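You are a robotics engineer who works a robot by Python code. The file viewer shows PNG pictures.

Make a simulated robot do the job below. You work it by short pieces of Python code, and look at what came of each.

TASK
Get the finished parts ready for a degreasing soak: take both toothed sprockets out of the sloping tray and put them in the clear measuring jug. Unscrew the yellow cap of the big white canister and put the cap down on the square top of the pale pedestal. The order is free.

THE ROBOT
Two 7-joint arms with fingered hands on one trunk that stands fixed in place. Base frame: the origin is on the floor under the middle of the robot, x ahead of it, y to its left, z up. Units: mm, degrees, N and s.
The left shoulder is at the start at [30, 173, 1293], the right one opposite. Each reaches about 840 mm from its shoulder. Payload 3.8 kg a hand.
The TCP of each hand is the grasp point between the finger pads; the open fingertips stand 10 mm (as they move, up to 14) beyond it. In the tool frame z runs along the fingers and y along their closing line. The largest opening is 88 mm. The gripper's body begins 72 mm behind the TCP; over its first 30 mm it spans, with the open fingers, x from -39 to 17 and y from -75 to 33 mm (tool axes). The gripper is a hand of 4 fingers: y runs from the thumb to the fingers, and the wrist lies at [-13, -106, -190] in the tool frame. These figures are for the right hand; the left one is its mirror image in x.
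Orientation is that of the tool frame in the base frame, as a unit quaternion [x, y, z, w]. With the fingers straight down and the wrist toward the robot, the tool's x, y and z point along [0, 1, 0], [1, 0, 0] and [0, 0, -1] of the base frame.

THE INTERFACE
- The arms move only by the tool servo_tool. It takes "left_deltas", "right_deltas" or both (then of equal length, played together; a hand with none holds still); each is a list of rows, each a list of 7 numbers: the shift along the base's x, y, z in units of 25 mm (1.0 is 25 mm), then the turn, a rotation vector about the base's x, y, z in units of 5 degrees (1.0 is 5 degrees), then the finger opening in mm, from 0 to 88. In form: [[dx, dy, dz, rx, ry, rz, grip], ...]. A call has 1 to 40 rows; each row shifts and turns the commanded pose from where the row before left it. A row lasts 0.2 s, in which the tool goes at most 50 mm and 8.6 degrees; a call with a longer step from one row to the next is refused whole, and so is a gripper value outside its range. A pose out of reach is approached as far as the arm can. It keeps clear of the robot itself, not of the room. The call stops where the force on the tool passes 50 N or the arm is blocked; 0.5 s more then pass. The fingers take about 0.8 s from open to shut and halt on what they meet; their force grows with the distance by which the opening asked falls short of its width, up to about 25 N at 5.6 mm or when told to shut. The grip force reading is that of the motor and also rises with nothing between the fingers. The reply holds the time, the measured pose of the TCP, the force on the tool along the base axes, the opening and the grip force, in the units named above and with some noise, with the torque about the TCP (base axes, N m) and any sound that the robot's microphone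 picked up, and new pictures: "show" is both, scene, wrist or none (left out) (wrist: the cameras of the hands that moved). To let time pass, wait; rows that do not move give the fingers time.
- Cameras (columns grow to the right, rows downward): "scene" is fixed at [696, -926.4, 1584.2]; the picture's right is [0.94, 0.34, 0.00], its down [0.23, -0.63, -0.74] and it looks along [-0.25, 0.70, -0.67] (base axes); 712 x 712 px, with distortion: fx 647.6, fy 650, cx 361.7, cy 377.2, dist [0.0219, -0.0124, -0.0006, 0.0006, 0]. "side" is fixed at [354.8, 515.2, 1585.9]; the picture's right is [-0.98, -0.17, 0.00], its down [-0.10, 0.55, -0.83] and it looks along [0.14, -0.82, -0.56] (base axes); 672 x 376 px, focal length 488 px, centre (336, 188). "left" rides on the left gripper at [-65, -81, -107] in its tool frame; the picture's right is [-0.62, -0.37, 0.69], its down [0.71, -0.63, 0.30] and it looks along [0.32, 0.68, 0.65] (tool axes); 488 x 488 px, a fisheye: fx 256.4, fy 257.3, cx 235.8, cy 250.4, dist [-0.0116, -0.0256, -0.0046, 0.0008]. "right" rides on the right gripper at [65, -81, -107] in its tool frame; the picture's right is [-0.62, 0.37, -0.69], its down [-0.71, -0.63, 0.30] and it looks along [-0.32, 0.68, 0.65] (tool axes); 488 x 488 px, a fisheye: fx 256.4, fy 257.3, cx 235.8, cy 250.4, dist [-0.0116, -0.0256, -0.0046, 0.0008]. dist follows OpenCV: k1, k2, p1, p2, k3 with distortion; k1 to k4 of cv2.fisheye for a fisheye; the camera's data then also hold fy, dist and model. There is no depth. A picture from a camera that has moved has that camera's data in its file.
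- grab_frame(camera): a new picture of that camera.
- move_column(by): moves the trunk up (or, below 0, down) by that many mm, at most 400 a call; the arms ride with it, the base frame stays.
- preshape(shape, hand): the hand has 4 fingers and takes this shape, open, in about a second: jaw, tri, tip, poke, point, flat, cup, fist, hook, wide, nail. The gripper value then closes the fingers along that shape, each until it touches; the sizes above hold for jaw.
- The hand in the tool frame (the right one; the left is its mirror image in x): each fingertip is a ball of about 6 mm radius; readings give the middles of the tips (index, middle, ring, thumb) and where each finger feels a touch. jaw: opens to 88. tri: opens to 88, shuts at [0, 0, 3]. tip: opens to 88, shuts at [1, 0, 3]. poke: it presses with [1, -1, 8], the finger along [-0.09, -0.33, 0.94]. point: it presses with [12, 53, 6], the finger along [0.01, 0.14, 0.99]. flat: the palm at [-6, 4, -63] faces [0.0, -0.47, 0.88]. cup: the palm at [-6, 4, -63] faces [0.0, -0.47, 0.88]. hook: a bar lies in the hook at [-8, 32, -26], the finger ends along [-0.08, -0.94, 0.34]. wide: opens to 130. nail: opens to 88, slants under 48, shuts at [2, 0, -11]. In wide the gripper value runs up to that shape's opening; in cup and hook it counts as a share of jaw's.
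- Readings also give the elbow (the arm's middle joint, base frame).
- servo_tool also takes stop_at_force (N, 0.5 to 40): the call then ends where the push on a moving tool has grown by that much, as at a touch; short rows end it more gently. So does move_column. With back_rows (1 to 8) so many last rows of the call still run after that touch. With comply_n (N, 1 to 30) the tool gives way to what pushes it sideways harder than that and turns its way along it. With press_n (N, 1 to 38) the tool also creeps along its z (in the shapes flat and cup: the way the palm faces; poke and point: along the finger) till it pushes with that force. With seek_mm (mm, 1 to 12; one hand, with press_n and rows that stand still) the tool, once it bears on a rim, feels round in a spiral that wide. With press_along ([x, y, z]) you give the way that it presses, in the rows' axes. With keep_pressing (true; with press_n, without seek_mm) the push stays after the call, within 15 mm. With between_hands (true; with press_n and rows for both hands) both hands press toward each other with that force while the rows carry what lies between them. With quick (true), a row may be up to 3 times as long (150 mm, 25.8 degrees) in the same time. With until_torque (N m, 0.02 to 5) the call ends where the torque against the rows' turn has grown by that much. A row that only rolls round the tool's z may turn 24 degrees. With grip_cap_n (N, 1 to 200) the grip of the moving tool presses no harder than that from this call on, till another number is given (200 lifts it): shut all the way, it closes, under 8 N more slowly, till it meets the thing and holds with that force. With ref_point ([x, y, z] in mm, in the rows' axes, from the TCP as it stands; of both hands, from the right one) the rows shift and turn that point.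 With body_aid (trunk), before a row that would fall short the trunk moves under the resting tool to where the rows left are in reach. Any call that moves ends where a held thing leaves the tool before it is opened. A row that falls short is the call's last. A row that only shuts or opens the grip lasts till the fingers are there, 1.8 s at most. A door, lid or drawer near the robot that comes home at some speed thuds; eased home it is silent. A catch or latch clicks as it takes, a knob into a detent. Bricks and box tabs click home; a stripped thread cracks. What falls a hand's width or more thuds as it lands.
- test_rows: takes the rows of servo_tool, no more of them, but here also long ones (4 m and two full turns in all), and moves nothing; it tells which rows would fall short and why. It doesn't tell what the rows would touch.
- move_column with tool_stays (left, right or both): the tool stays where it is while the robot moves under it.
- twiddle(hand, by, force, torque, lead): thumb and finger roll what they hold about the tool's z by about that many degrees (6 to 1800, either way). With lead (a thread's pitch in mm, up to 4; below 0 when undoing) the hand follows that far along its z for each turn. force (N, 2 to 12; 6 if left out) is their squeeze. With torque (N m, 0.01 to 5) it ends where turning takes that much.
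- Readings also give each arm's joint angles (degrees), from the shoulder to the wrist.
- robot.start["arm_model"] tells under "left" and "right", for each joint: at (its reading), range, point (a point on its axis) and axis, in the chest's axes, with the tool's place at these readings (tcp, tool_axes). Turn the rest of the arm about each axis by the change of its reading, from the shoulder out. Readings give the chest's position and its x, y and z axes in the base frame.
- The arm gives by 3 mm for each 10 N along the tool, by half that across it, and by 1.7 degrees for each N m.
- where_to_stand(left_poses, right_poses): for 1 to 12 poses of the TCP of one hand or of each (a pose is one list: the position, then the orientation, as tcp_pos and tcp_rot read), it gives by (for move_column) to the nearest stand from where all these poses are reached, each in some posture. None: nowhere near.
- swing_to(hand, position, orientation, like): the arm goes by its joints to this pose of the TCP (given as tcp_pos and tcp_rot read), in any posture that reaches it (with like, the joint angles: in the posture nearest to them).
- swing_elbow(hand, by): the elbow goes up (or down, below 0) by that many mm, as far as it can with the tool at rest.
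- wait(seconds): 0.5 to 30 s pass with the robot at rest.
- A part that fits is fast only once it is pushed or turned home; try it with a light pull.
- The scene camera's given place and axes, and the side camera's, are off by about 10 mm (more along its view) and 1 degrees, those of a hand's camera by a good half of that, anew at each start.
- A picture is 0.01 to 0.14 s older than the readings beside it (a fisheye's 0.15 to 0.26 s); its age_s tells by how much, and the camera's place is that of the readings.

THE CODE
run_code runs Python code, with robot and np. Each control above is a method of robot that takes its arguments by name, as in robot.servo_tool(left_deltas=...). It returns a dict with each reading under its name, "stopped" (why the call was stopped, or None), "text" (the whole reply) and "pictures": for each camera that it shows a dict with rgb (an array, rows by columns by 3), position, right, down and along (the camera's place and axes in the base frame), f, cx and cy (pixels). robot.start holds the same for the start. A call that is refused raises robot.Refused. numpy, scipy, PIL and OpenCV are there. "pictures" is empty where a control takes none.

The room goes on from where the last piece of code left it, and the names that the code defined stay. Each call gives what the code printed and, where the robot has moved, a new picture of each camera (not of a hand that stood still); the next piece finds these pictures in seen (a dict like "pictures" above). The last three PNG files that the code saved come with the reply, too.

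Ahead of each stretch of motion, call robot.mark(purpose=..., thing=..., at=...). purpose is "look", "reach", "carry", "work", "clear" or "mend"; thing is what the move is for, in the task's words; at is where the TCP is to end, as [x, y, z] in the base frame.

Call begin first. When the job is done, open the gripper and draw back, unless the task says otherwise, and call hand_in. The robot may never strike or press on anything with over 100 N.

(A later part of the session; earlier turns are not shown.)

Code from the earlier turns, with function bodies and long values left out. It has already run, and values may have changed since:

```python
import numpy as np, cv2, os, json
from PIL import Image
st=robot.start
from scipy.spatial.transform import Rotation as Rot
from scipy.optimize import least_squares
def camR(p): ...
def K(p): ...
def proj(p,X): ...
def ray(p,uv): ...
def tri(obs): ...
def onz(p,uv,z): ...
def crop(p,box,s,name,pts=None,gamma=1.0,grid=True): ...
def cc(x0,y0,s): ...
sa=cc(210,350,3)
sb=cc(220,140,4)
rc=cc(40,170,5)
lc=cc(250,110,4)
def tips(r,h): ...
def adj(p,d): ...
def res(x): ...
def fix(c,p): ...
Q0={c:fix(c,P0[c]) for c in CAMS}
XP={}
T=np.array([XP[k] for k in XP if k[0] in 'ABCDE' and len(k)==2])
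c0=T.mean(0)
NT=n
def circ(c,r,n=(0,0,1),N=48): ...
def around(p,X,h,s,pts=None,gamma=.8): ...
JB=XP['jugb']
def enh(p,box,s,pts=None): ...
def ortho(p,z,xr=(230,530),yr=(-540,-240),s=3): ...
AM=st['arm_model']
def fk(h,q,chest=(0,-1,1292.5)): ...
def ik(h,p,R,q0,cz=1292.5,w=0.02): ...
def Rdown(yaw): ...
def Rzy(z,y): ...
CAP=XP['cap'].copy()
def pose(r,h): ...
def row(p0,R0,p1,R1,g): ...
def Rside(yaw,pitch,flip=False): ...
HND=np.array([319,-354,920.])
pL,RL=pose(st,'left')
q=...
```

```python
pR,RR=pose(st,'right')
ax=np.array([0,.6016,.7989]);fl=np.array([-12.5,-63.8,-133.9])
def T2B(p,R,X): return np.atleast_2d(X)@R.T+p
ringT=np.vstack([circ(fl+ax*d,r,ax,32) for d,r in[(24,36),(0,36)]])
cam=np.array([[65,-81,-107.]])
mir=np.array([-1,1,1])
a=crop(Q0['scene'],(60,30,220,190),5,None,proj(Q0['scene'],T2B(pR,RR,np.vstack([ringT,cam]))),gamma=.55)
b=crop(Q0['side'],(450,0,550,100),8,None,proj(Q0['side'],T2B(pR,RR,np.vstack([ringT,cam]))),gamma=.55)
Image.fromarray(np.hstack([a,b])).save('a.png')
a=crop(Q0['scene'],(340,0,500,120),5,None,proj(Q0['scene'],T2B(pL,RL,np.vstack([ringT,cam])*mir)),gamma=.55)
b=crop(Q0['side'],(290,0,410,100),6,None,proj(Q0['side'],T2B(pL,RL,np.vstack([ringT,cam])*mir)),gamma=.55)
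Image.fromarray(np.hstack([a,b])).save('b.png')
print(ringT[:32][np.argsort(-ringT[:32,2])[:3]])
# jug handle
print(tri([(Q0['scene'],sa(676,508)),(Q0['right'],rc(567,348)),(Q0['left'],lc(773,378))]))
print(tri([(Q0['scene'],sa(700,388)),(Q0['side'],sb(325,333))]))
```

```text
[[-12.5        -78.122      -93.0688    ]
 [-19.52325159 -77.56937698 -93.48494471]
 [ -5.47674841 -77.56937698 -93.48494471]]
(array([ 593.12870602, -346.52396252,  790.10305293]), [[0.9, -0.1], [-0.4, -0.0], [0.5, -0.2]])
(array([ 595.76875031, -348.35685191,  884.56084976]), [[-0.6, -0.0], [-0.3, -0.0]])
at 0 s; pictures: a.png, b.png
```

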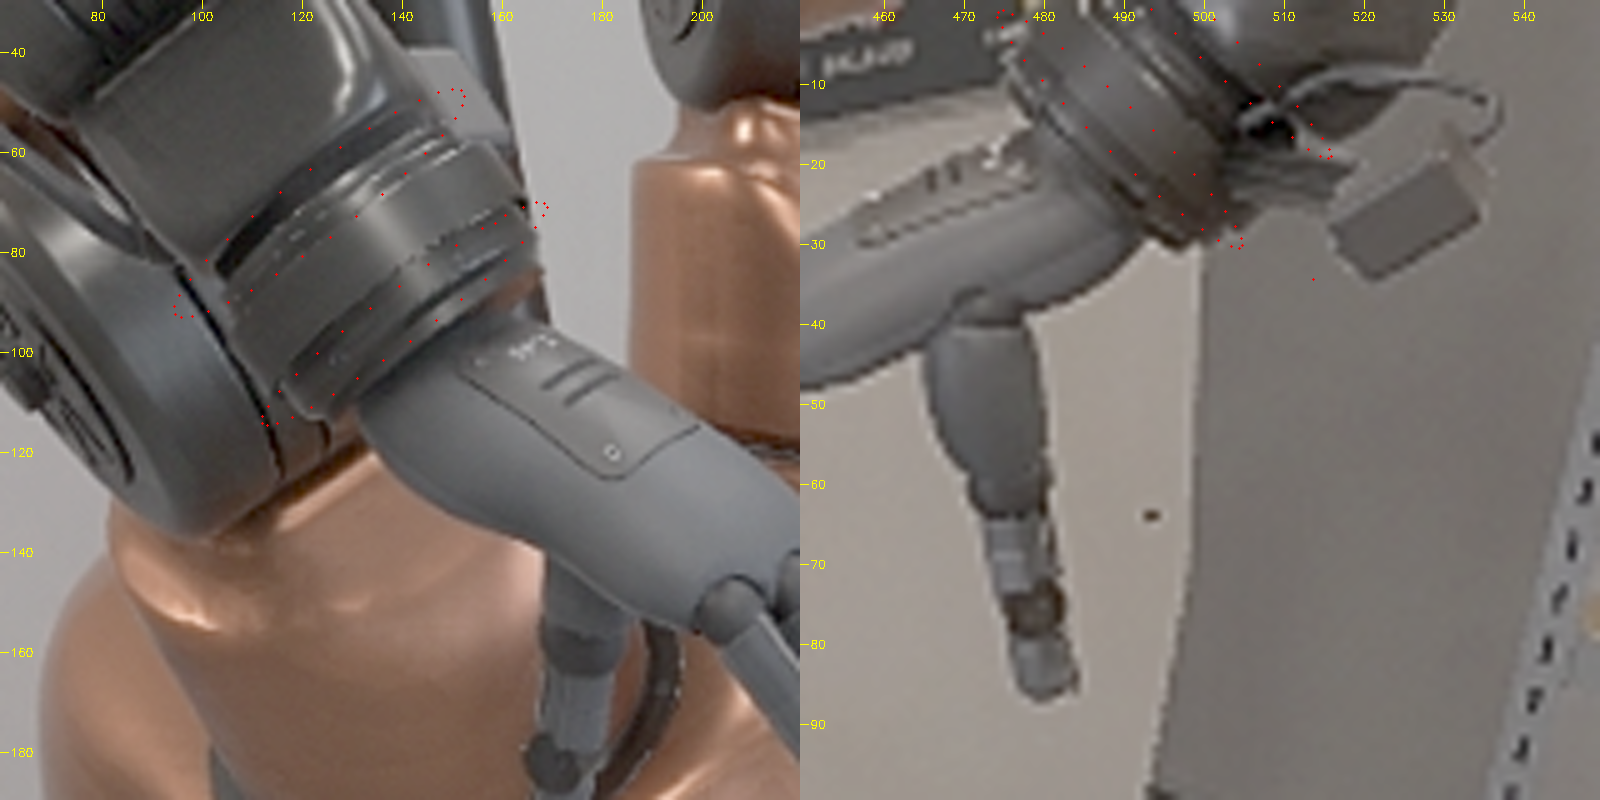

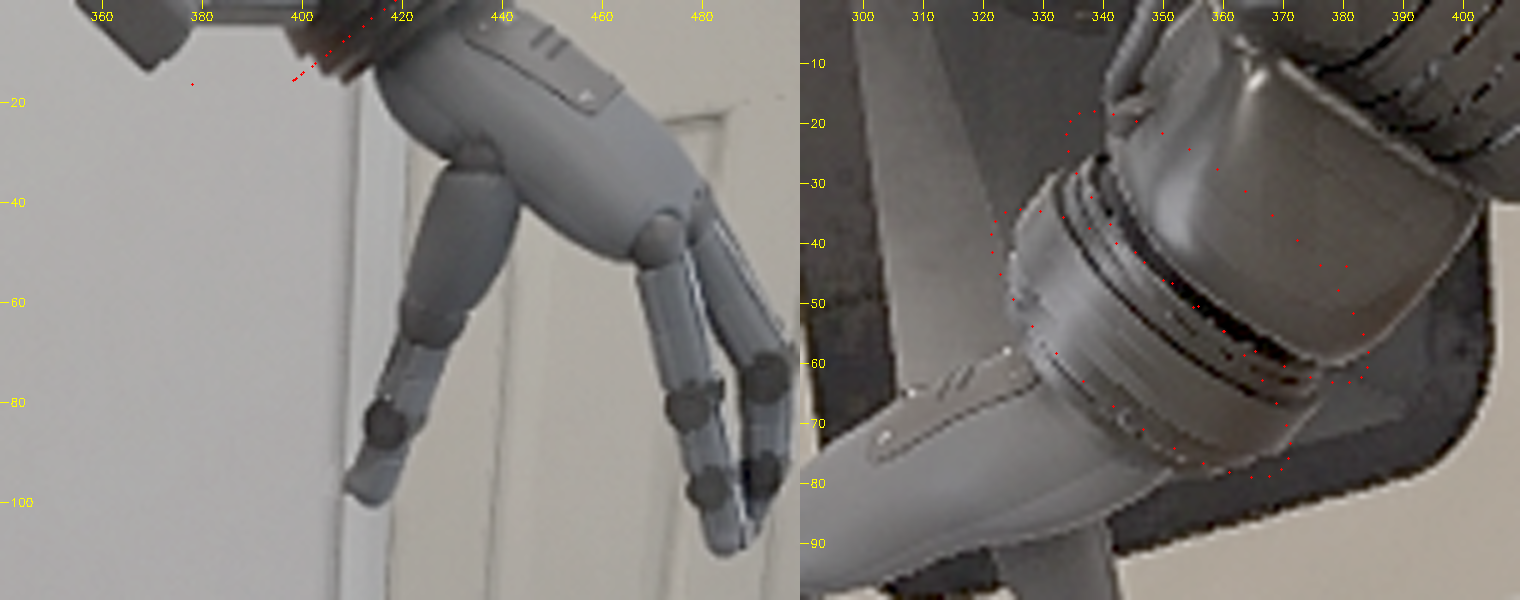

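```python
ua=np.array([np.cos(np.radians(-28)),np.sin(np.radians(-28)),0]);va=np.array([-ua[1],ua[0],0])
def onplane(p,uv,c,n):
    v=ray(p,uv);return p['position']+v*((c-p['position'])@n)/(v@n)
s7=cc(340,155,7);r8=cc(65,250,8)
for q in[(568,575),(574,500),(581,430),(578,370),(545,325),(490,285)]:
    X=onplane(Q0['side'],s7(*q),CAP,va);print('side',X.round(0),round((X-CAP)@ua),[round(v,1) for v in proj(Q0['right'],X)[0]])
line=np.array([CAP*[1,1,0]+ua*s+[0,0,z] for s,z in[(-70,880),(-70,900),(-70,920),(-70,940),(-66,955),(-52,968),(-35,976)]])
pts=np.vstack([circ(l,11.5,N=16) for l in line[:4]]+[line])
a=crop(Q0['side'],(380,175,440,255),10,None,proj(Q0['side'],pts))
b=crop(Q0['right'],(75,270,155,350),10,None,proj(Q0['right'],pts))
Image.fromarray(np.hstack([a,b])).save('a.png')
rng=np.random.default_rng(0)
for yaw,pitch in[(-85,15),(-75,15),(-65,15)]:
  for q0 in([-38,60,-4,100,20,-50,-10],[-38,60,30,100,20,-50,-10],[-60,60,-30,100,20,-50,-10],[-20,90,70,100,20,-50,-10]):
    q,e=ik('left',HND+[0,0,10],Rside(yaw,pitch),q0,1152);pts=fk('left',q,(0,-1,1152))[2]
    print(yaw,pitch,q.round(0),round(e,1),pts[3].round(0),pts[5].round(0))
```

```text
side [ 319. -354.  877.] -70 [np.float64(97.4), np.float64(318.2)]
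side [ 320. -355.  908.] -69 [np.float64(101.8), np.float64(316.7)]
side [ 320. -355.  935.] -69 [np.float64(106.0), np.float64(315.3)]
side [ 323. -357.  957.] -65 [np.float64(111.4), np.float64(313.4)]
side [ 335. -363.  968.] -52 [np.float64(120.3), np.float64(309.9)]
side [ 353. -372.  975.] -32 [np.float64(132.4), np.float64(305.1)]
-85 15 [-31.  89.  25. 106.   2. -77.  38.] 0.0 [ 299.   -5. 1190.] [ 197. -177.  967.]
-85 15 [-23.  93.  33. 106.  -2. -77.  28.] 0.0 [ 317.   22. 1157.] [ 197. -177.  967.]
-85 15 [-44.  84.  13. 106.   9. -75.  54.] 0.0 [ 256.  -46. 1230.] [ 197. -177.  967.]
-85 15 [ -7. 107.  47. 106. -12. -74.   5.] 0.0 [ 326.   75. 1064.] [ 197. -177.  967.]
-75 15 [-37.  90.  26. 104.  15. -85.  40.] 0.0 [ 276.  -34. 1191.] [ 168. -201.  967.]
-75 15 [-29.  95.  33. 104.   8. -87.  30.] 0.0 [ 298.  -10. 1158.] [ 168. -201.  967.]
-75 15 [-51.  86.  13. 104.  24. -80.  55.] 0.0 [ 227.  -72. 1231.] [ 168. -201.  967.]
-75 15 [-13. 109.  48. 104.  -7. -87.   8.] 0.0 [ 314.   41. 1067.] [ 168. -201.  967.]
-65 15 [-44.  92.  26.  99.  27. -91.  42.] 0.0 [ 251.  -61. 1191.] [ 144. -230.  967.]
-65 15 [-35.  97.  35.  99.  18. -95.  33.] 0.0 [ 276.  -38. 1156.] [ 144. -230.  967.]
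-65 15 [-58.  87.  12.  99.  39. -82.  56.] 0.0 [ 194.  -96. 1231.] [ 144. -230.  967.]
-65 15 [-20. 111.  50.  99.  -2. -98.  11.] 0.0 [ 296.    9. 1067.] [ 144. -230.  967.]
at 0 s; pictures: a.png
```

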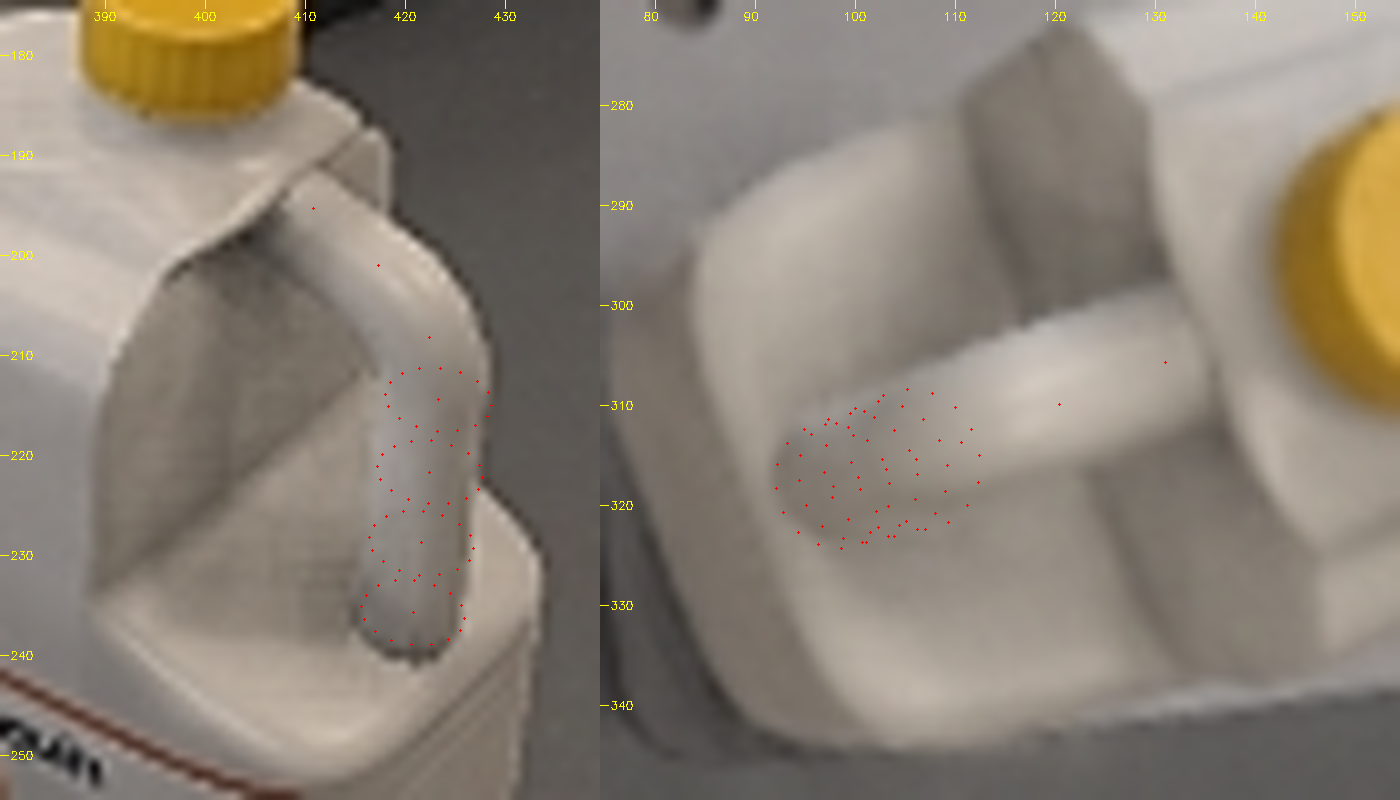

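```python
for u in[(392,270),(470,338),(560,413),(640,480)]:
    print('tray edge',onplane(Q0['scene'],u,c0+NT*8,NT).round(0))
def quat(R): return list(Rot.from_matrix(R).as_quat())
def Rtilt(yaw,t): # top of the hand leans toward tool +y by t degrees
    R=Rdown(yaw);return R@Rot.from_euler('x',t,degrees=True).as_matrix()
print(Rtilt(0,10)@[0,0,-1])
S1=XP['S1'].copy();S2=XP['S2'].copy()
def Rtray(yaw): return Rzy(-NT,[np.cos(np.radians(yaw)),np.sin(np.radians(yaw)),0])
PS={'jug0':([679,-389,800],Rtilt(-18,0)),'jug5':([679,-389,797],Rtilt(-18,5)),'jug8':([679,-389,795],Rtilt(-18,8)),'S1':(S1-NT*3,Rtray(0)),'S2':(S2-NT*3,Rtray(10)),'put':([480,-262,764],Rdown(-60))}
for k,(p,R) in PS.items():
    w=np.array(p)+R@[-13,-106,-190]
    print(k,w.round(0),[round(np.linalg.norm(w-[30,-174,cz])) for cz in(1200,1150,1100,1050)])
    print('   ',robot.where_to_stand(right_poses=[list(map(float,p))+quat(R)])['text'][:200])
```

```text
tray edge [371. 105. 903.]
tray edge [569. -97. 938.]
tray edge [ 726. -250.  965.]
tray edge [ 828. -350.  983.]
[0.17364818 0.         0.98480775]
jug0 [ 574. -369.  990.] [615, 600, 588, 581]
    by: -300.0
jug5 [ 590. -374.  996.] [629, 615, 604, 597]
    by: None
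jug8 [ 600. -377.  998.] [638, 624, 614, 608]
    by: None
S1 [ 480.    5. 1134.] [489, 484, 485, 491]
    by: -100.0
S2 [ 611.  -12. 1147.] [605, 603, 605, 611]
    by: None
put [ 416. -177.  954.] [458, 433, 412, 398]
    by: -100.0
at 0 s; pictures: scene, side
```

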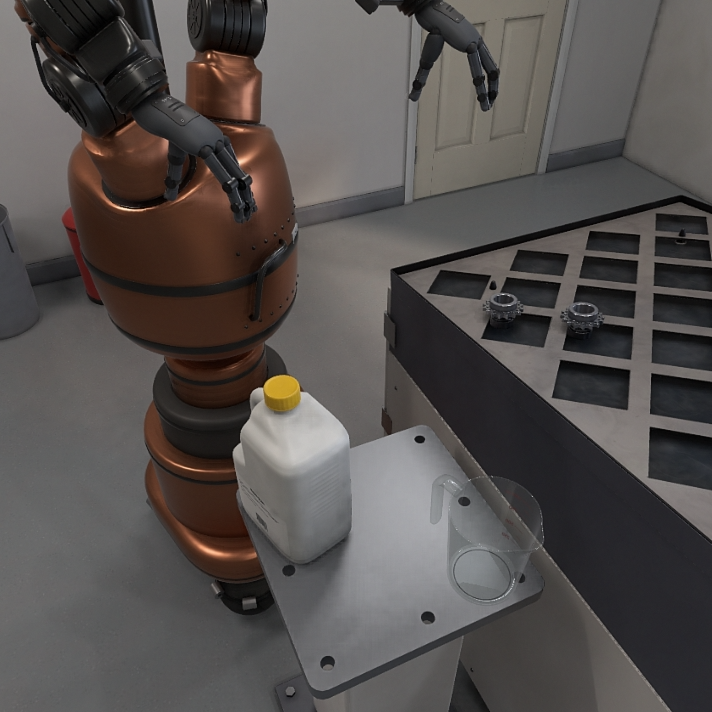

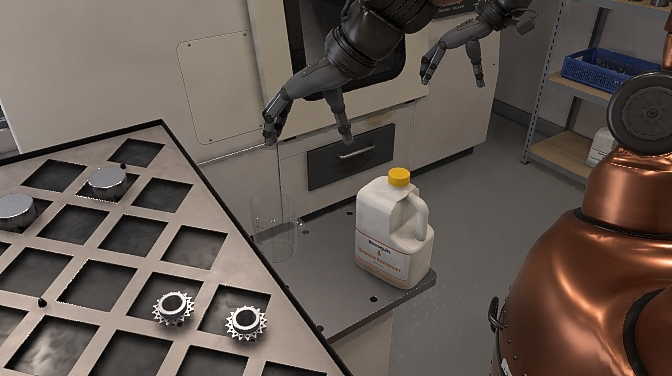

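```python
for k,(p,R) in PS.items():
    for cz in(1150,1080):
        t=robot.test_rows(right_deltas=[row(pR,RR,np.array(p)+[0,0,1292.5-cz],R,50)]); print(k,cz,t['text'].split('\n')[0][:330])
print([k for k in t])
```

```text
jug0 1150 every row is in reach
jug0 1080 every row is in reach
jug5 1150 every row is in reach
jug5 1080 every row is in reach
jug8 1150 every row is in reach
jug8 1080 every row is in reach
S1 1150 right hand would fall short: row 1 (row 1: the arm would meet the other arm; short by 121.0 mm and 1.0 degrees; another posture of the arm reaches the last pose; with body_aid the robot looks for a place from which the rows are in reach)
S1 1080 right hand would fall short: row 1 (row 1: the arm would meet the other arm; short by 195.0 mm and 3.0 degrees; the last pose is in reach with the trunk moved by 100.0 mm; with body_aid the robot looks for a place from which the rows are in reach)
S2 1150 right hand would fall short: row 1 (row 1: the arm would meet the other arm; short by 137.0 mm and 3.0 degrees; the last pose is in reach with the trunk moved by 100.0 mm; with body_aid the robot looks for a place from which the rows are in reach)
S2 1080 right hand would fall short: row 1 (row 1: the arm would meet the other arm; short by 134.0 mm and 3.0 degrees; the last pose is in reach with the trunk moved by 200.0 mm; with body_aid the robot looks for a place from which the rows are in reach)
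put 1150 every row is in reach
put 1080 every row is in reach
['stopped', 'text', 'every row is in reach', 'right fingertips at the last pose, as now bent (base frame)', 'pictures']
at 0 s; pictures: scene, side
```

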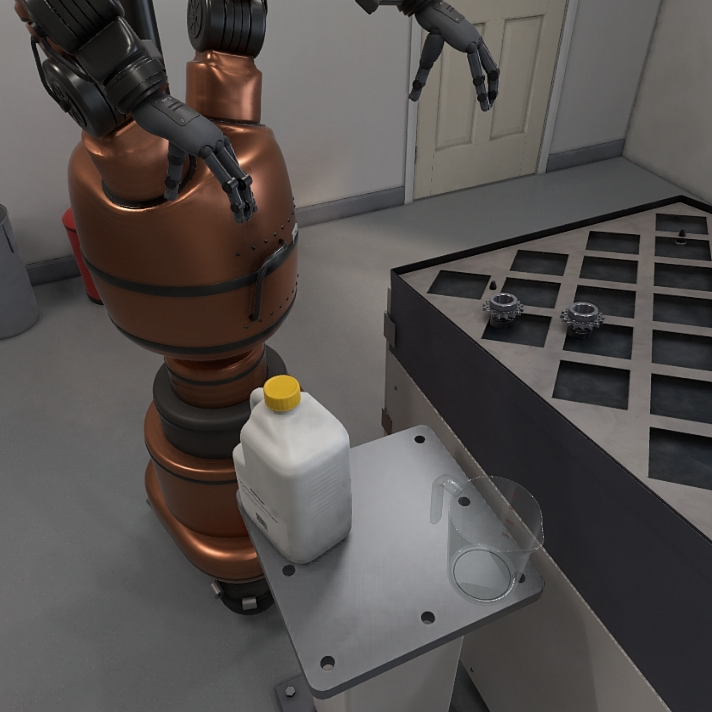

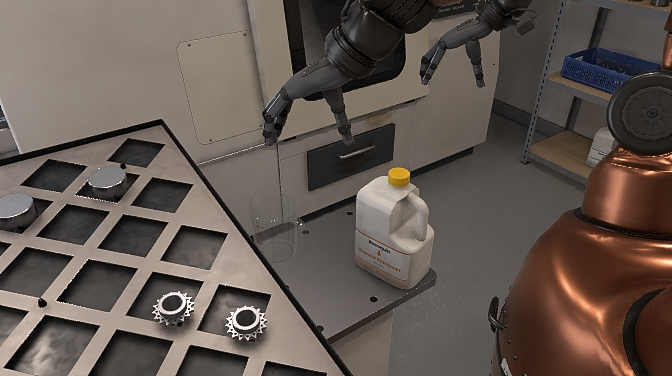

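```python
def show(r,hs=('left','right')):
    print('t',r['time'],'stopped',r['stopped'])
    for h in hs:
        if h+'_tcp_pos' not in r: continue
        p,R=pose(r,h)
        print(h,p,'yaw',round(np.degrees(np.arctan2(R[1,1],R[0,1])),1),'z',R[:,2].round(3),'F',r[h+'_ft_force'],'M',r[h+'_moment'],'w',r[h+'_grip_width'],'ff',r[h+'_finger_force'],'q',r[h+'_joint angles'])
    for k in r:
        if any(s in k for s in('sound','touch','hear','chest pos')): print(k,r[k])
robot.mark(purpose='reach',thing='yellow cap of the white canister',at=[381,-387,1013])
r=robot.move_column(by=-150); show(r)
r=robot.preshape(shape='tri',hand='right'); print(r['text'])
```

```text
t 2.4 stopped None
left [ 490.9  -40.  1130. ] yaw 0.0 z [-0.001  0.001 -1.   ] F [0.3, -0.6, -0.6] M [0.0, 0.01, -0.01] w 87.6 ff 0.0 q [-38.5, 28.7, -4.4, 102.5, -56.5, 40.3, 70.3]
right [ 298.1 -355.5 1098.3] yaw 0.2 z [-0.001  0.001 -1.   ] F [0.0, 0.6, 0.3] M [-0.03, 0.02, -0.02] w 87.9 ff 0.0 q [26.1, -18.5, -10.6, 137.5, 14.7, 20.8, -56.1]
chest position [-0.6, -0.7, 1143.6]
time: 3.3
left_tcp_pos: [490.9, -40.4, 1130.0]
left_tcp_rot: [0.707, 0.707, 0.001, 0.0]
left_ft_force: [1.1, -0.5, 0.1]
left_moment: [0.01, 0.01, -0.01]
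left_grip_width: 87.6
left_finger_force: 0.0
left_shape: jaw
left_fingertips: [[-4.6, 49.1, 1.9], [9.1, 50.0, 2.9], [22.8, 49.7, 0.4], [0.4, -50.4, 0.5]]
left_joint angles: [-38.5, 28.8, -4.4, 102.5, -56.5, 40.3, 70.3]
left_elbow: [177.6, 159.7, 1435.3]
right_tcp_pos: [298.0, -355.3, 1098.0]
right_tcp_rot: [0.706, 0.708, 0.0, -0.001]
right_ft_force: [0.4, -0.4, -0.1]
right_moment: [-0.01, -0.02, 0.02]
right_grip_width: 86.3
right_finger_force: 0.0
right_shape: tri
right_fingertips: [[7.4, 48.7, 1.8], [-7.1, 49.5, 2.3], [-20.9, -5.9, -43.4], [0.2, -50.7, 0.9]]
right_joint angles: [26.1, -18.5, -10.7, 137.6, 14.7, 20.7, -56.1]
right_elbow: [-35.9, -261.6, 1448.2]
trunk travel left (down, up): [-150.0, 440.0]
chest position: [-0.7, -0.6, 1143.4]
chest axes: [[1.0, 0.0, -0.0002], [0.0, 1.0, 0.0001], [0.0002, -0.0001, 1.0]]
at 3 s; pictures: scene, right, left, side
```

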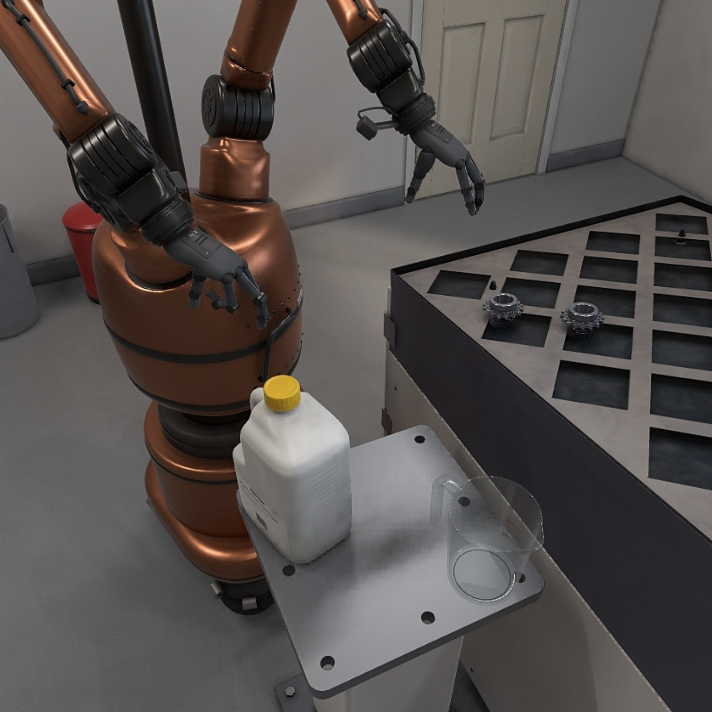

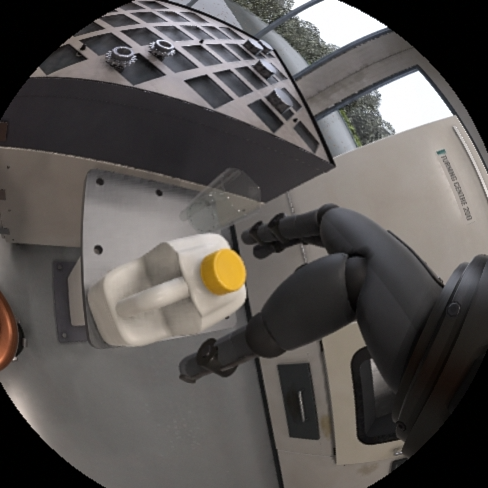

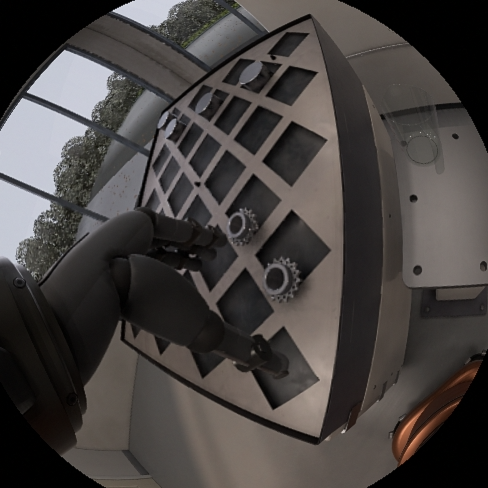

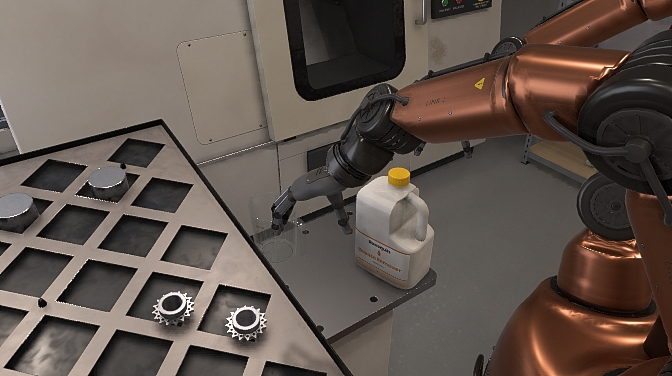

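```python
Q1={c:fix(c,seen[c]) for c in seen}
pts=np.vstack([circ(CAP,22,N=24),circ(CAP-[0,0,22],23,N=24),line,np.array([XP[k] for k in('H1','H2','H8')]),circ([675,-388,897],58.5),circ(JB,41)])
crop(Q1['right'],(70,150,280,360),5,'a.png',proj(Q1['right'],pts))
pts=np.vstack([circ(S1,22.5,NT,24),circ(S2,22.5,NT,24),T])
a=crop(Q1['left'],(215,195,325,315),7,None,proj(Q1['left'],pts))
b=crop(Q1['right'],(90,0,190,120),7,None,proj(Q1['right'],pts))
Image.fromarray(np.hstack([a,b])).save('b.png')
cur=r
pL,RL=pose(cur,'left');pR,RR=pose(cur,'right')
RH=Rside(-80,15);PH=np.array([319.5,-354.5,929.])+RH[:,2]*1;PH0=PH-RH[:,2]*70
qg,e=ik('left',PH0,RH,[-35,88,24,106,8,-80,38],1143.5);print(qg.round(0),e)
q0=np.array(cur['left_joint angles'])
for t in np.linspace(0,1,9):
    p,R,pts=fk('left',q0+(qg-q0)*t,(0,-1,1143.5));print(p.round(0),R[:,2].round(2),R[:,1].round(2),'wr',pts[5].round(0))
```

```text
[-30.  82.  24. 122.   7. -89.  42.] 0.0023023574317715886
[ 490.  -41. 1130.] [-0.  0. -1.] [ 1.  0. -0.] wr [ 384.  -29. 1320.]
[ 455. -128. 1075.] [-0.12 -0.19 -0.97] [ 0.98 -0.2  -0.09] wr [ 377.  -59. 1266.]
[ 411. -201. 1037.] [-0.25 -0.37 -0.89] [ 0.93 -0.34 -0.11] wr [ 363.  -83. 1213.]
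[ 371. -258. 1014.] [-0.34 -0.55 -0.77] [ 0.9  -0.41 -0.1 ] wr [ 342. -101. 1162.]
[ 340. -299. 1002.] [-0.36 -0.7  -0.61] [ 0.91 -0.41 -0.07] wr [ 316. -114. 1115.]
[ 322. -321.  993.] [-0.32 -0.83 -0.46] [ 0.94 -0.34 -0.04] wr [ 284. -122. 1073.]
[ 314. -327.  982.] [-0.2  -0.92 -0.34] [ 0.98 -0.21 -0.02] wr [ 249. -126. 1036.]
[ 311. -315.  966.] [-0.03 -0.96 -0.27] [ 1.   -0.03 -0.02] wr [ 211. -126. 1007.]
[ 308. -289.  947.] [ 0.17 -0.95 -0.26] [ 0.98  0.17 -0.  ] wr [ 171. -123.  984.]
at 3 s; pictures: a.png, b.png
```

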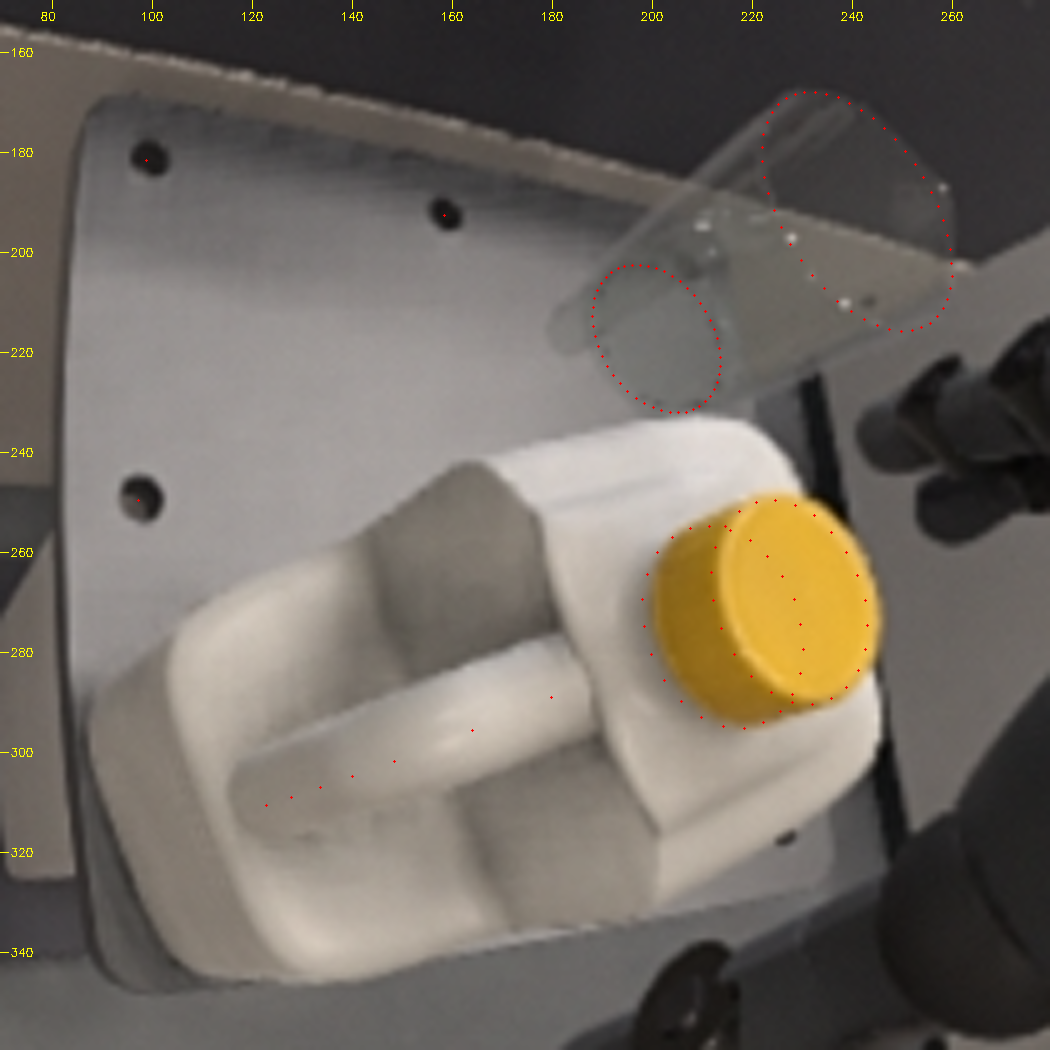

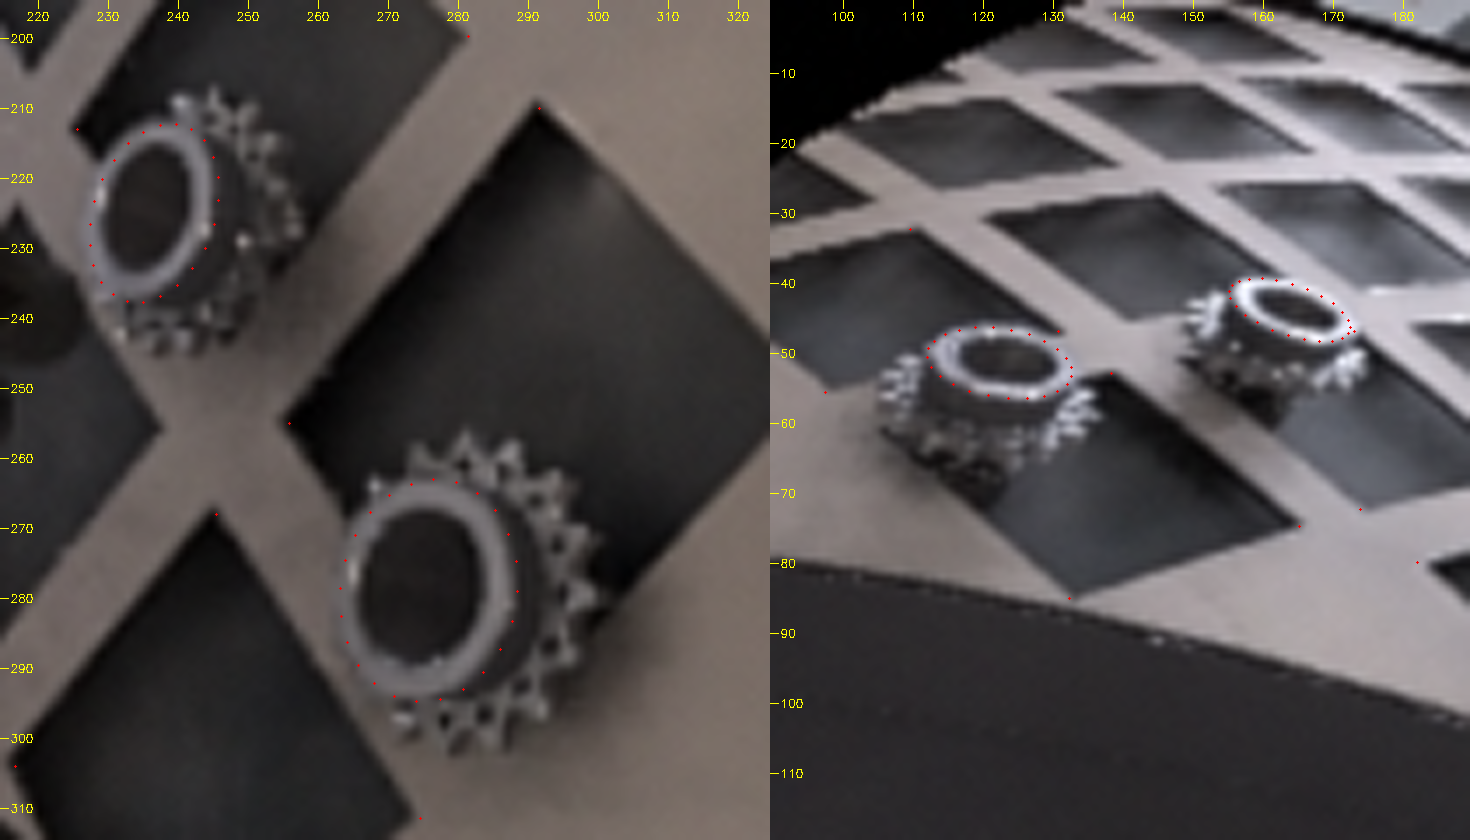

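```python
from scipy.interpolate import PchipInterpolator, CubicSpline
def mkpath(Ps,Rs,Gs,N,ts=None,ease=True):
    Ps=np.array(Ps,float);n=len(Ps)
    rv=[Rot.from_matrix(Rs[i+1]@Rs[i].T).as_rotvec() for i in range(n-1)]
    if ts is None:
        d=[max(np.linalg.norm(Ps[i+1]-Ps[i])/45,np.degrees(np.linalg.norm(rv[i]))/8,.05) for i in range(n-1)];ts=np.r_[0,np.cumsum(d)]/sum(d)
    ts=np.array(ts,float);u=np.linspace(0,1,N+1)
    if ease: u=u-.6*np.sin(2*np.pi*u)/(2*np.pi)
    P=PchipInterpolator(ts,Ps)(u);G=np.interp(u,ts,Gs);out=[]
    for k,t in enumerate(u):
        i=min(np.searchsorted(ts,t,'right')-1,n-2);f=(t-ts[i])/(ts[i+1]-ts[i])
        out.append((P[k],Rot.from_rotvec(rv[i]*f).as_matrix()@Rs[i],float(G[k])))
    return out
def rows(path):
    R_=[[float(v) for v in row(a[0],a[1],b[0],b[1],b[2])] for a,b in zip(path,path[1:])]
    A=np.array(R_);print('rows',len(R_),'max step',(np.linalg.norm(A[:,:3],axis=1).max()*25).round(1),(np.linalg.norm(A[:,3:6],axis=1).max()*5).round(1))
    return R_
PH0=PH-RH[:,2]*45
Rmid=Rot.from_rotvec(Rot.from_matrix(RH@RL.T).as_rotvec()*.65).as_matrix()@RL
N=26
pl=mkpath([pL,[390,-215,1015],PH0],[RL,Rmid,RH],[88,65,52],N,ts=[0,.58,1])
CAP2=CAP+[1,-.3,.7]
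Y0=-130
pr=mkpath([pR,[350,-378,1085],CAP2+[0,0,30]],[RR,Rdown(Y0/2),Rdown(Y0)],[86,78,70],N,ts=[0,.5,1])
rl,rr=rows(pl),rows(pr)
print(robot.test_rows(left_deltas=rl,right_deltas=rr)['text'])
ext=[row(PH0,RH,PH,RH,52)];ext2=[row(CAP2+[0,0,30],Rdown(Y0),CAP2-[0,0,9],Rdown(Y0),70)]
print(robot.test_rows(left_deltas=rl+ext+[[0]*6+[52]]*10,right_deltas=rr+ext2+[[0,0,0,0,0,6,70]]*10)['text'])
```

```text
rows 26 max step 23.3 5.2
rows 26 max step 6.2 8.0
left hand would fall short: row 18, 19, 20, 21, 22, 23, 24, 26 (row 18: joint 5, 7 at its end (1 is at the shoulder); short by 13.0 mm and 3.0 degrees; another posture of the arm reaches the last pose; with body_aid the robot looks for a place from which the rows are in reach)
right hand would fall short: row 20, 21, 22 (row 20: joint 1 at its end (1 is at the shoulder); short by 3.0 mm and 4.0 degrees; another posture of the arm reaches the last pose; with body_aid the robot looks for a place from which the rows are in reach)
left fingertips at the last pose, as now bent (base frame): [[360.0, -307.0, 946.0], [361.0, -304.0, 932.0], [359.0, -298.0, 919.0], [262.0, -322.0, 941.0]]
right fingertips at the last pose, as now bent (base frame): [[355.0, -430.0, 1050.0], [344.0, -421.0, 1049.0], [369.0, -370.0, 1095.0], [414.0, -350.0, 1051.0]]
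left hand would fall short: row 18, 19, 20, 21, 22, 23, 24, 25, 26, 27, 28, 29, 30, 31, 32, 33, 34, 35, 36, 37 (row 18: joint 5, 7 at its end (1 is at the shoulder); short by 13.0 mm and 3.0 degrees; another posture of the arm reaches the last pose; with body_aid the robot looks for a place from which the rows are in reach)
right hand would fall short: row 20, 21, 22, 23, 24, 25, 26, 27, 28, 29, 30, 31, 32, 33, 34, 35, 36, 37 (row 20: joint 1 at its end (1 is at the shoulder); short by 3.0 mm and 4.0 degrees; another posture of the arm reaches the last pose; with body_aid the robot looks for a place from which the rows are in reach)
left fingertips at the last pose, as now bent (base frame): [[368.0, -350.0, 934.0], [368.0, -347.0, 920.0], [367.0, -340.0, 907.0], [270.0, -364.0, 929.0]]
right fingertips at the last pose, as now bent (base frame): [[332.0, -386.0, 1011.0], [334.0, -372.0, 1010.0], [391.0, -368.0, 1056.0], [431.0, -397.0, 1012.0]]
at 3 s; pictures: scene, side
```

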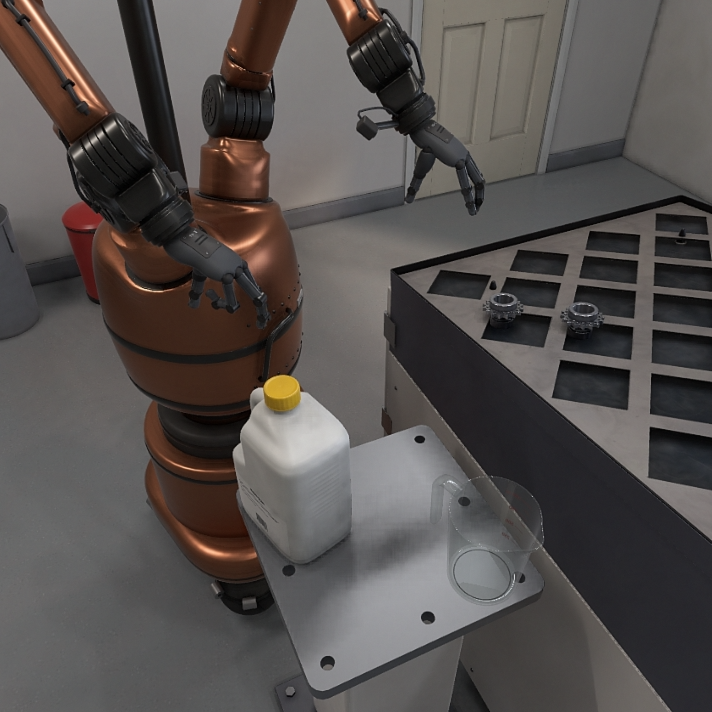

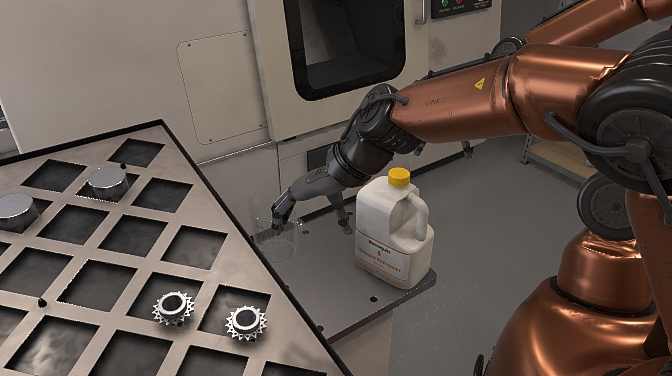

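```python
import re
def tst(**k):
    t=robot.test_rows(**k)['text'];return ' | '.join(l[:260] for l in t.split('\n') if 'fingertips' not in l)
G=CAP2-[0,0,9]
for Y0 in(-150,-120,-90,-60,-30,0):
    rr=[row(pR,RR,[365,-383,1060],Rdown(Y0/2),70),row(np.array([365,-383,1060]),Rdown(Y0/2),CAP2+[0,0,20],Rdown(Y0),70),row(CAP2+[0,0,20],Rdown(Y0),G,Rdown(Y0),70)]+[[0,0,0,0,0,4,70]]*17
    print(Y0,tst(right_deltas=rr))
```

```text
-150 every row is in reach
-120 every row is in reach
-90 every row is in reach
-60 every row is in reach
-30 every row is in reach
0 right hand would fall short: row 13, 14, 15, 16, 17, 18, 19, 20 (row 13: joint 6, 7 at its end (1 is at the shoulder); short by 1.0 mm and 3.0 degrees; another posture of the arm reaches the last pose; with body_aid the robot looks for a place from which the r
at 3 s; pictures: scene, side
```

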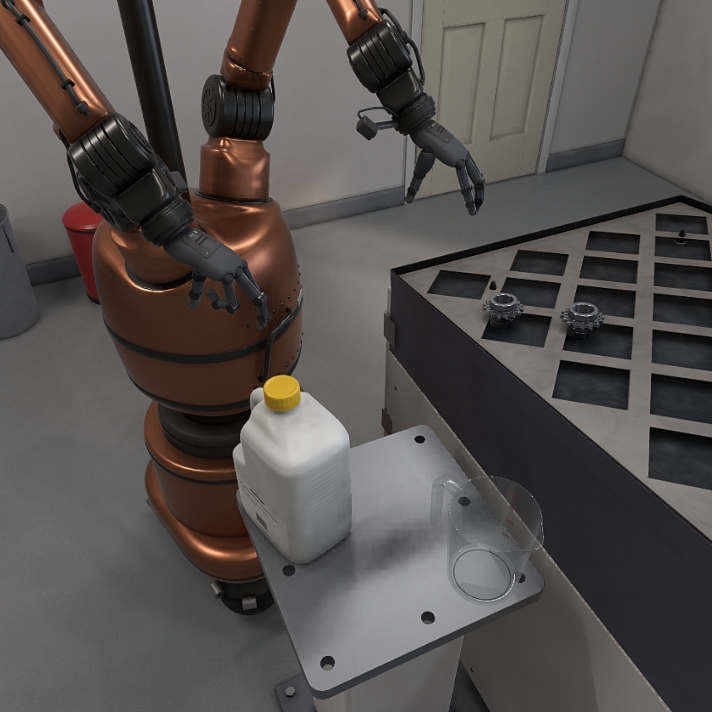

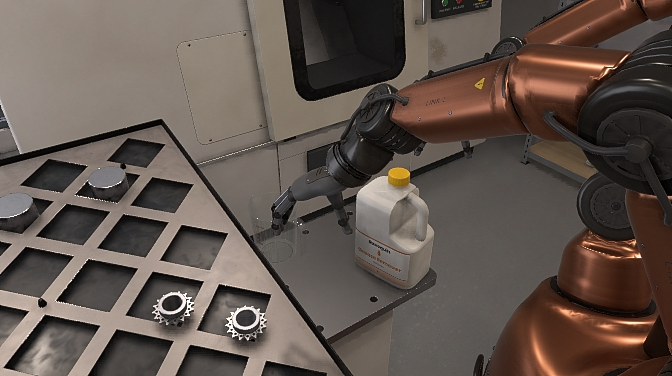

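```python
import io,contextlib
def qrows(p):
    with contextlib.redirect_stdout(io.StringIO()): return rows(p)
for Y0 in(-150,-130,-110,-90):
  for mid,tm in(([370,-385,1055],.35),([365,-383,1060],.5),([378,-386,1045],.25)):
    ym=Y0*(.5 if tm==.5 else .2 if tm==.35 else .1)
    pr=mkpath([pR,mid,CAP2+[0,0,22]],[RR,Rdown(ym),Rdown(Y0)],[86,78,70],24,ts=[0,tm,1],ease=False)
    rr=qrows(pr)+[row(CAP2+[0,0,22],Rdown(Y0),G,Rdown(Y0),70)]+[[0,0,0,0,0,4,70]]*15
    print(Y0,mid,tst(right_deltas=rr))
q0=np.array(cur['left_joint angles'])
for P_,R_ in[([365,-200,985],Rside(-88,22)),([345,-235,965],Rside(-85,18))]:
    qg,e=ik('left',np.array(P_,float),R_,[-25,75,24,120,8,-70,38],1143.5);print(qg.round(0),e)
    for t in np.linspace(0,1,7):
        p,R,pts=fk('left',q0+(qg-q0)*t,(0,-1,1143.5));print(p.round(0),R[:,2].round(2),R[:,1].round(2),'wr',pts[5].round(0),'el',pts[3].round(0))
```

```text
-150 [370, -385, 1055] right hand would fall short: row 18, 19, 20, 21, 22, 23, 24, 25, 26, 27, 28, 29, 30, 31, 32, 33, 34, 35, 36, 37, 38, 39, 40 (row 18: joint 1 at its end (1 is at the shoulder); short by 1.0 mm and 6.0 degrees; another posture of the arm reaches the last pose; w
-150 [365, -383, 1060] right hand would fall short: row 18, 19, 20, 21, 22, 23, 24, 25, 26, 27, 28, 29, 30, 31, 32, 33, 34, 35, 36, 37, 38, 39, 40 (row 18: joint 1 at its end (1 is at the shoulder); short by 4.0 mm and 8.0 degrees; another posture of the arm reaches the last pose; w
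-150 [378, -386, 1045] every row is in reach
-130 [370, -385, 1055] right hand would fall short: row 20, 21, 22, 23, 24, 25, 26, 27, 28, 29, 30, 31, 32, 33, 34, 35, 36, 37, 38, 39, 40 (row 20: joint 1 at its end (1 is at the shoulder); short by 1.0 mm and 7.0 degrees; another posture of the arm reaches the last pose; with body
-130 [365, -383, 1060] right hand would fall short: row 20, 21, 22, 23, 24, 25, 26, 27, 28, 29, 30, 31, 32, 33, 34, 35, 36, 37, 38, 39, 40 (row 20: joint 1 at its end (1 is at the shoulder); short by 4.0 mm and 7.0 degrees; another posture of the arm reaches the last pose; with body
-130 [378, -386, 1045] every row is in reach
-110 [370, -385, 1055] right hand would fall short: row 22, 23, 24, 25, 26, 27, 28, 29, 30, 31, 32, 33, 34, 35, 36, 37, 38, 39 (row 22: joint 1 at its end (1 is at the shoulder); short by 1.0 mm and 3.0 degrees; another posture of the arm reaches the last pose; with body_aid the rob
-110 [365, -383, 1060] right hand would fall short: row 22, 23, 24, 25, 26, 27, 28, 29, 30, 31, 32, 33, 34, 35, 36, 37, 38, 39, 40 (row 22: joint 1 at its end (1 is at the shoulder); short by 2.0 mm and 4.0 degrees; another posture of the arm reaches the last pose; with body_aid the
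-110 [378, -386, 1045] every row is in reach
-90 [370, -385, 1055] every row is in reach
-90 [365, -383, 1060] right hand would fall short: row 25, 26, 27, 28, 29, 30, 31, 32, 33, 34, 35, 36, 37, 38 (row 25: joint 1 at its end (1 is at the shoulder); short by 22.0 mm and 0.0 degrees; another posture of the arm reaches the last pose; with body_aid the robot looks for a 
-90 [378, -386, 1045] every row is in reach
[-14.  61.  19. 133.  -7. -67.  39.] 0.005072857951377893
[ 490.  -41. 1130.] [-0.  0. -1.] [ 1.  0. -0.] wr [ 384.  -29. 1320.] el [ 177.  157. 1432.]
[ 453. -108. 1065.] [-0.15 -0.19 -0.97] [ 0.97 -0.2  -0.11] wr [ 380.  -38. 1257.] el [ 204.  146. 1416.]
[ 413. -162. 1024.] [-0.26 -0.4  -0.88] [ 0.94 -0.32 -0.14] wr [ 367.  -41. 1199.] el [ 230.  138. 1397.]
[ 382. -200. 1003.] [-0.32 -0.59 -0.74] [ 0.93 -0.36 -0.11] wr [ 346.  -41. 1148.] el [ 255.  133. 1374.]
[ 365. -220.  995.] [-0.28 -0.76 -0.59] [ 0.95 -0.31 -0.06] wr [ 319.  -37. 1104.] el [ 278.  131. 1348.]
[ 361. -220.  991.] [-0.16 -0.88 -0.45] [ 0.99 -0.17 -0.03] wr [ 287.  -31. 1069.] el [ 299.  133. 1320.]
[ 365. -200.  985.] [ 0.03 -0.93 -0.37] [1.   0.03 0.  ] wr [ 253.  -23. 1045.] el [ 317.  137. 1290.]
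[-19.  71.  20. 129.  -3. -78.  40.] 0.003534370750262689
[ 490.  -41. 1130.] [-0.  0. -1.] [ 1.  0. -0.] wr [ 384.  -29. 1320.] el [ 177.  157. 1432.]
[ 449. -125. 1060.] [-0.15 -0.22 -0.96] [ 0.97 -0.22 -0.11] wr [ 378.  -49. 1251.] el [ 207.  137. 1413.]
[ 403. -192. 1017.] [-0.28 -0.43 -0.86] [ 0.92 -0.36 -0.13] wr [ 362.  -61. 1186.] el [ 236.  121. 1388.]
[ 367. -238.  995.] [-0.34 -0.64 -0.69] [ 0.92 -0.39 -0.09] wr [ 337.  -67. 1128.] el [ 263.  108. 1359.]
[ 347. -261.  986.] [-0.29 -0.81 -0.52] [ 0.95 -0.31 -0.05] wr [ 304.  -68. 1078.] el [ 287.   98. 1327.]
[ 343. -259.  977.] [-0.14 -0.92 -0.38] [ 0.99 -0.14 -0.02] wr [ 265.  -66. 1039.] el [ 308.   92. 1290.]
[ 345. -235.  965.] [ 0.08 -0.95 -0.31] [ 1.    0.09 -0.  ] wr [ 223.  -60. 1012.] el [ 324.   88. 1252.]
at 3 s; pictures: scene, side
```

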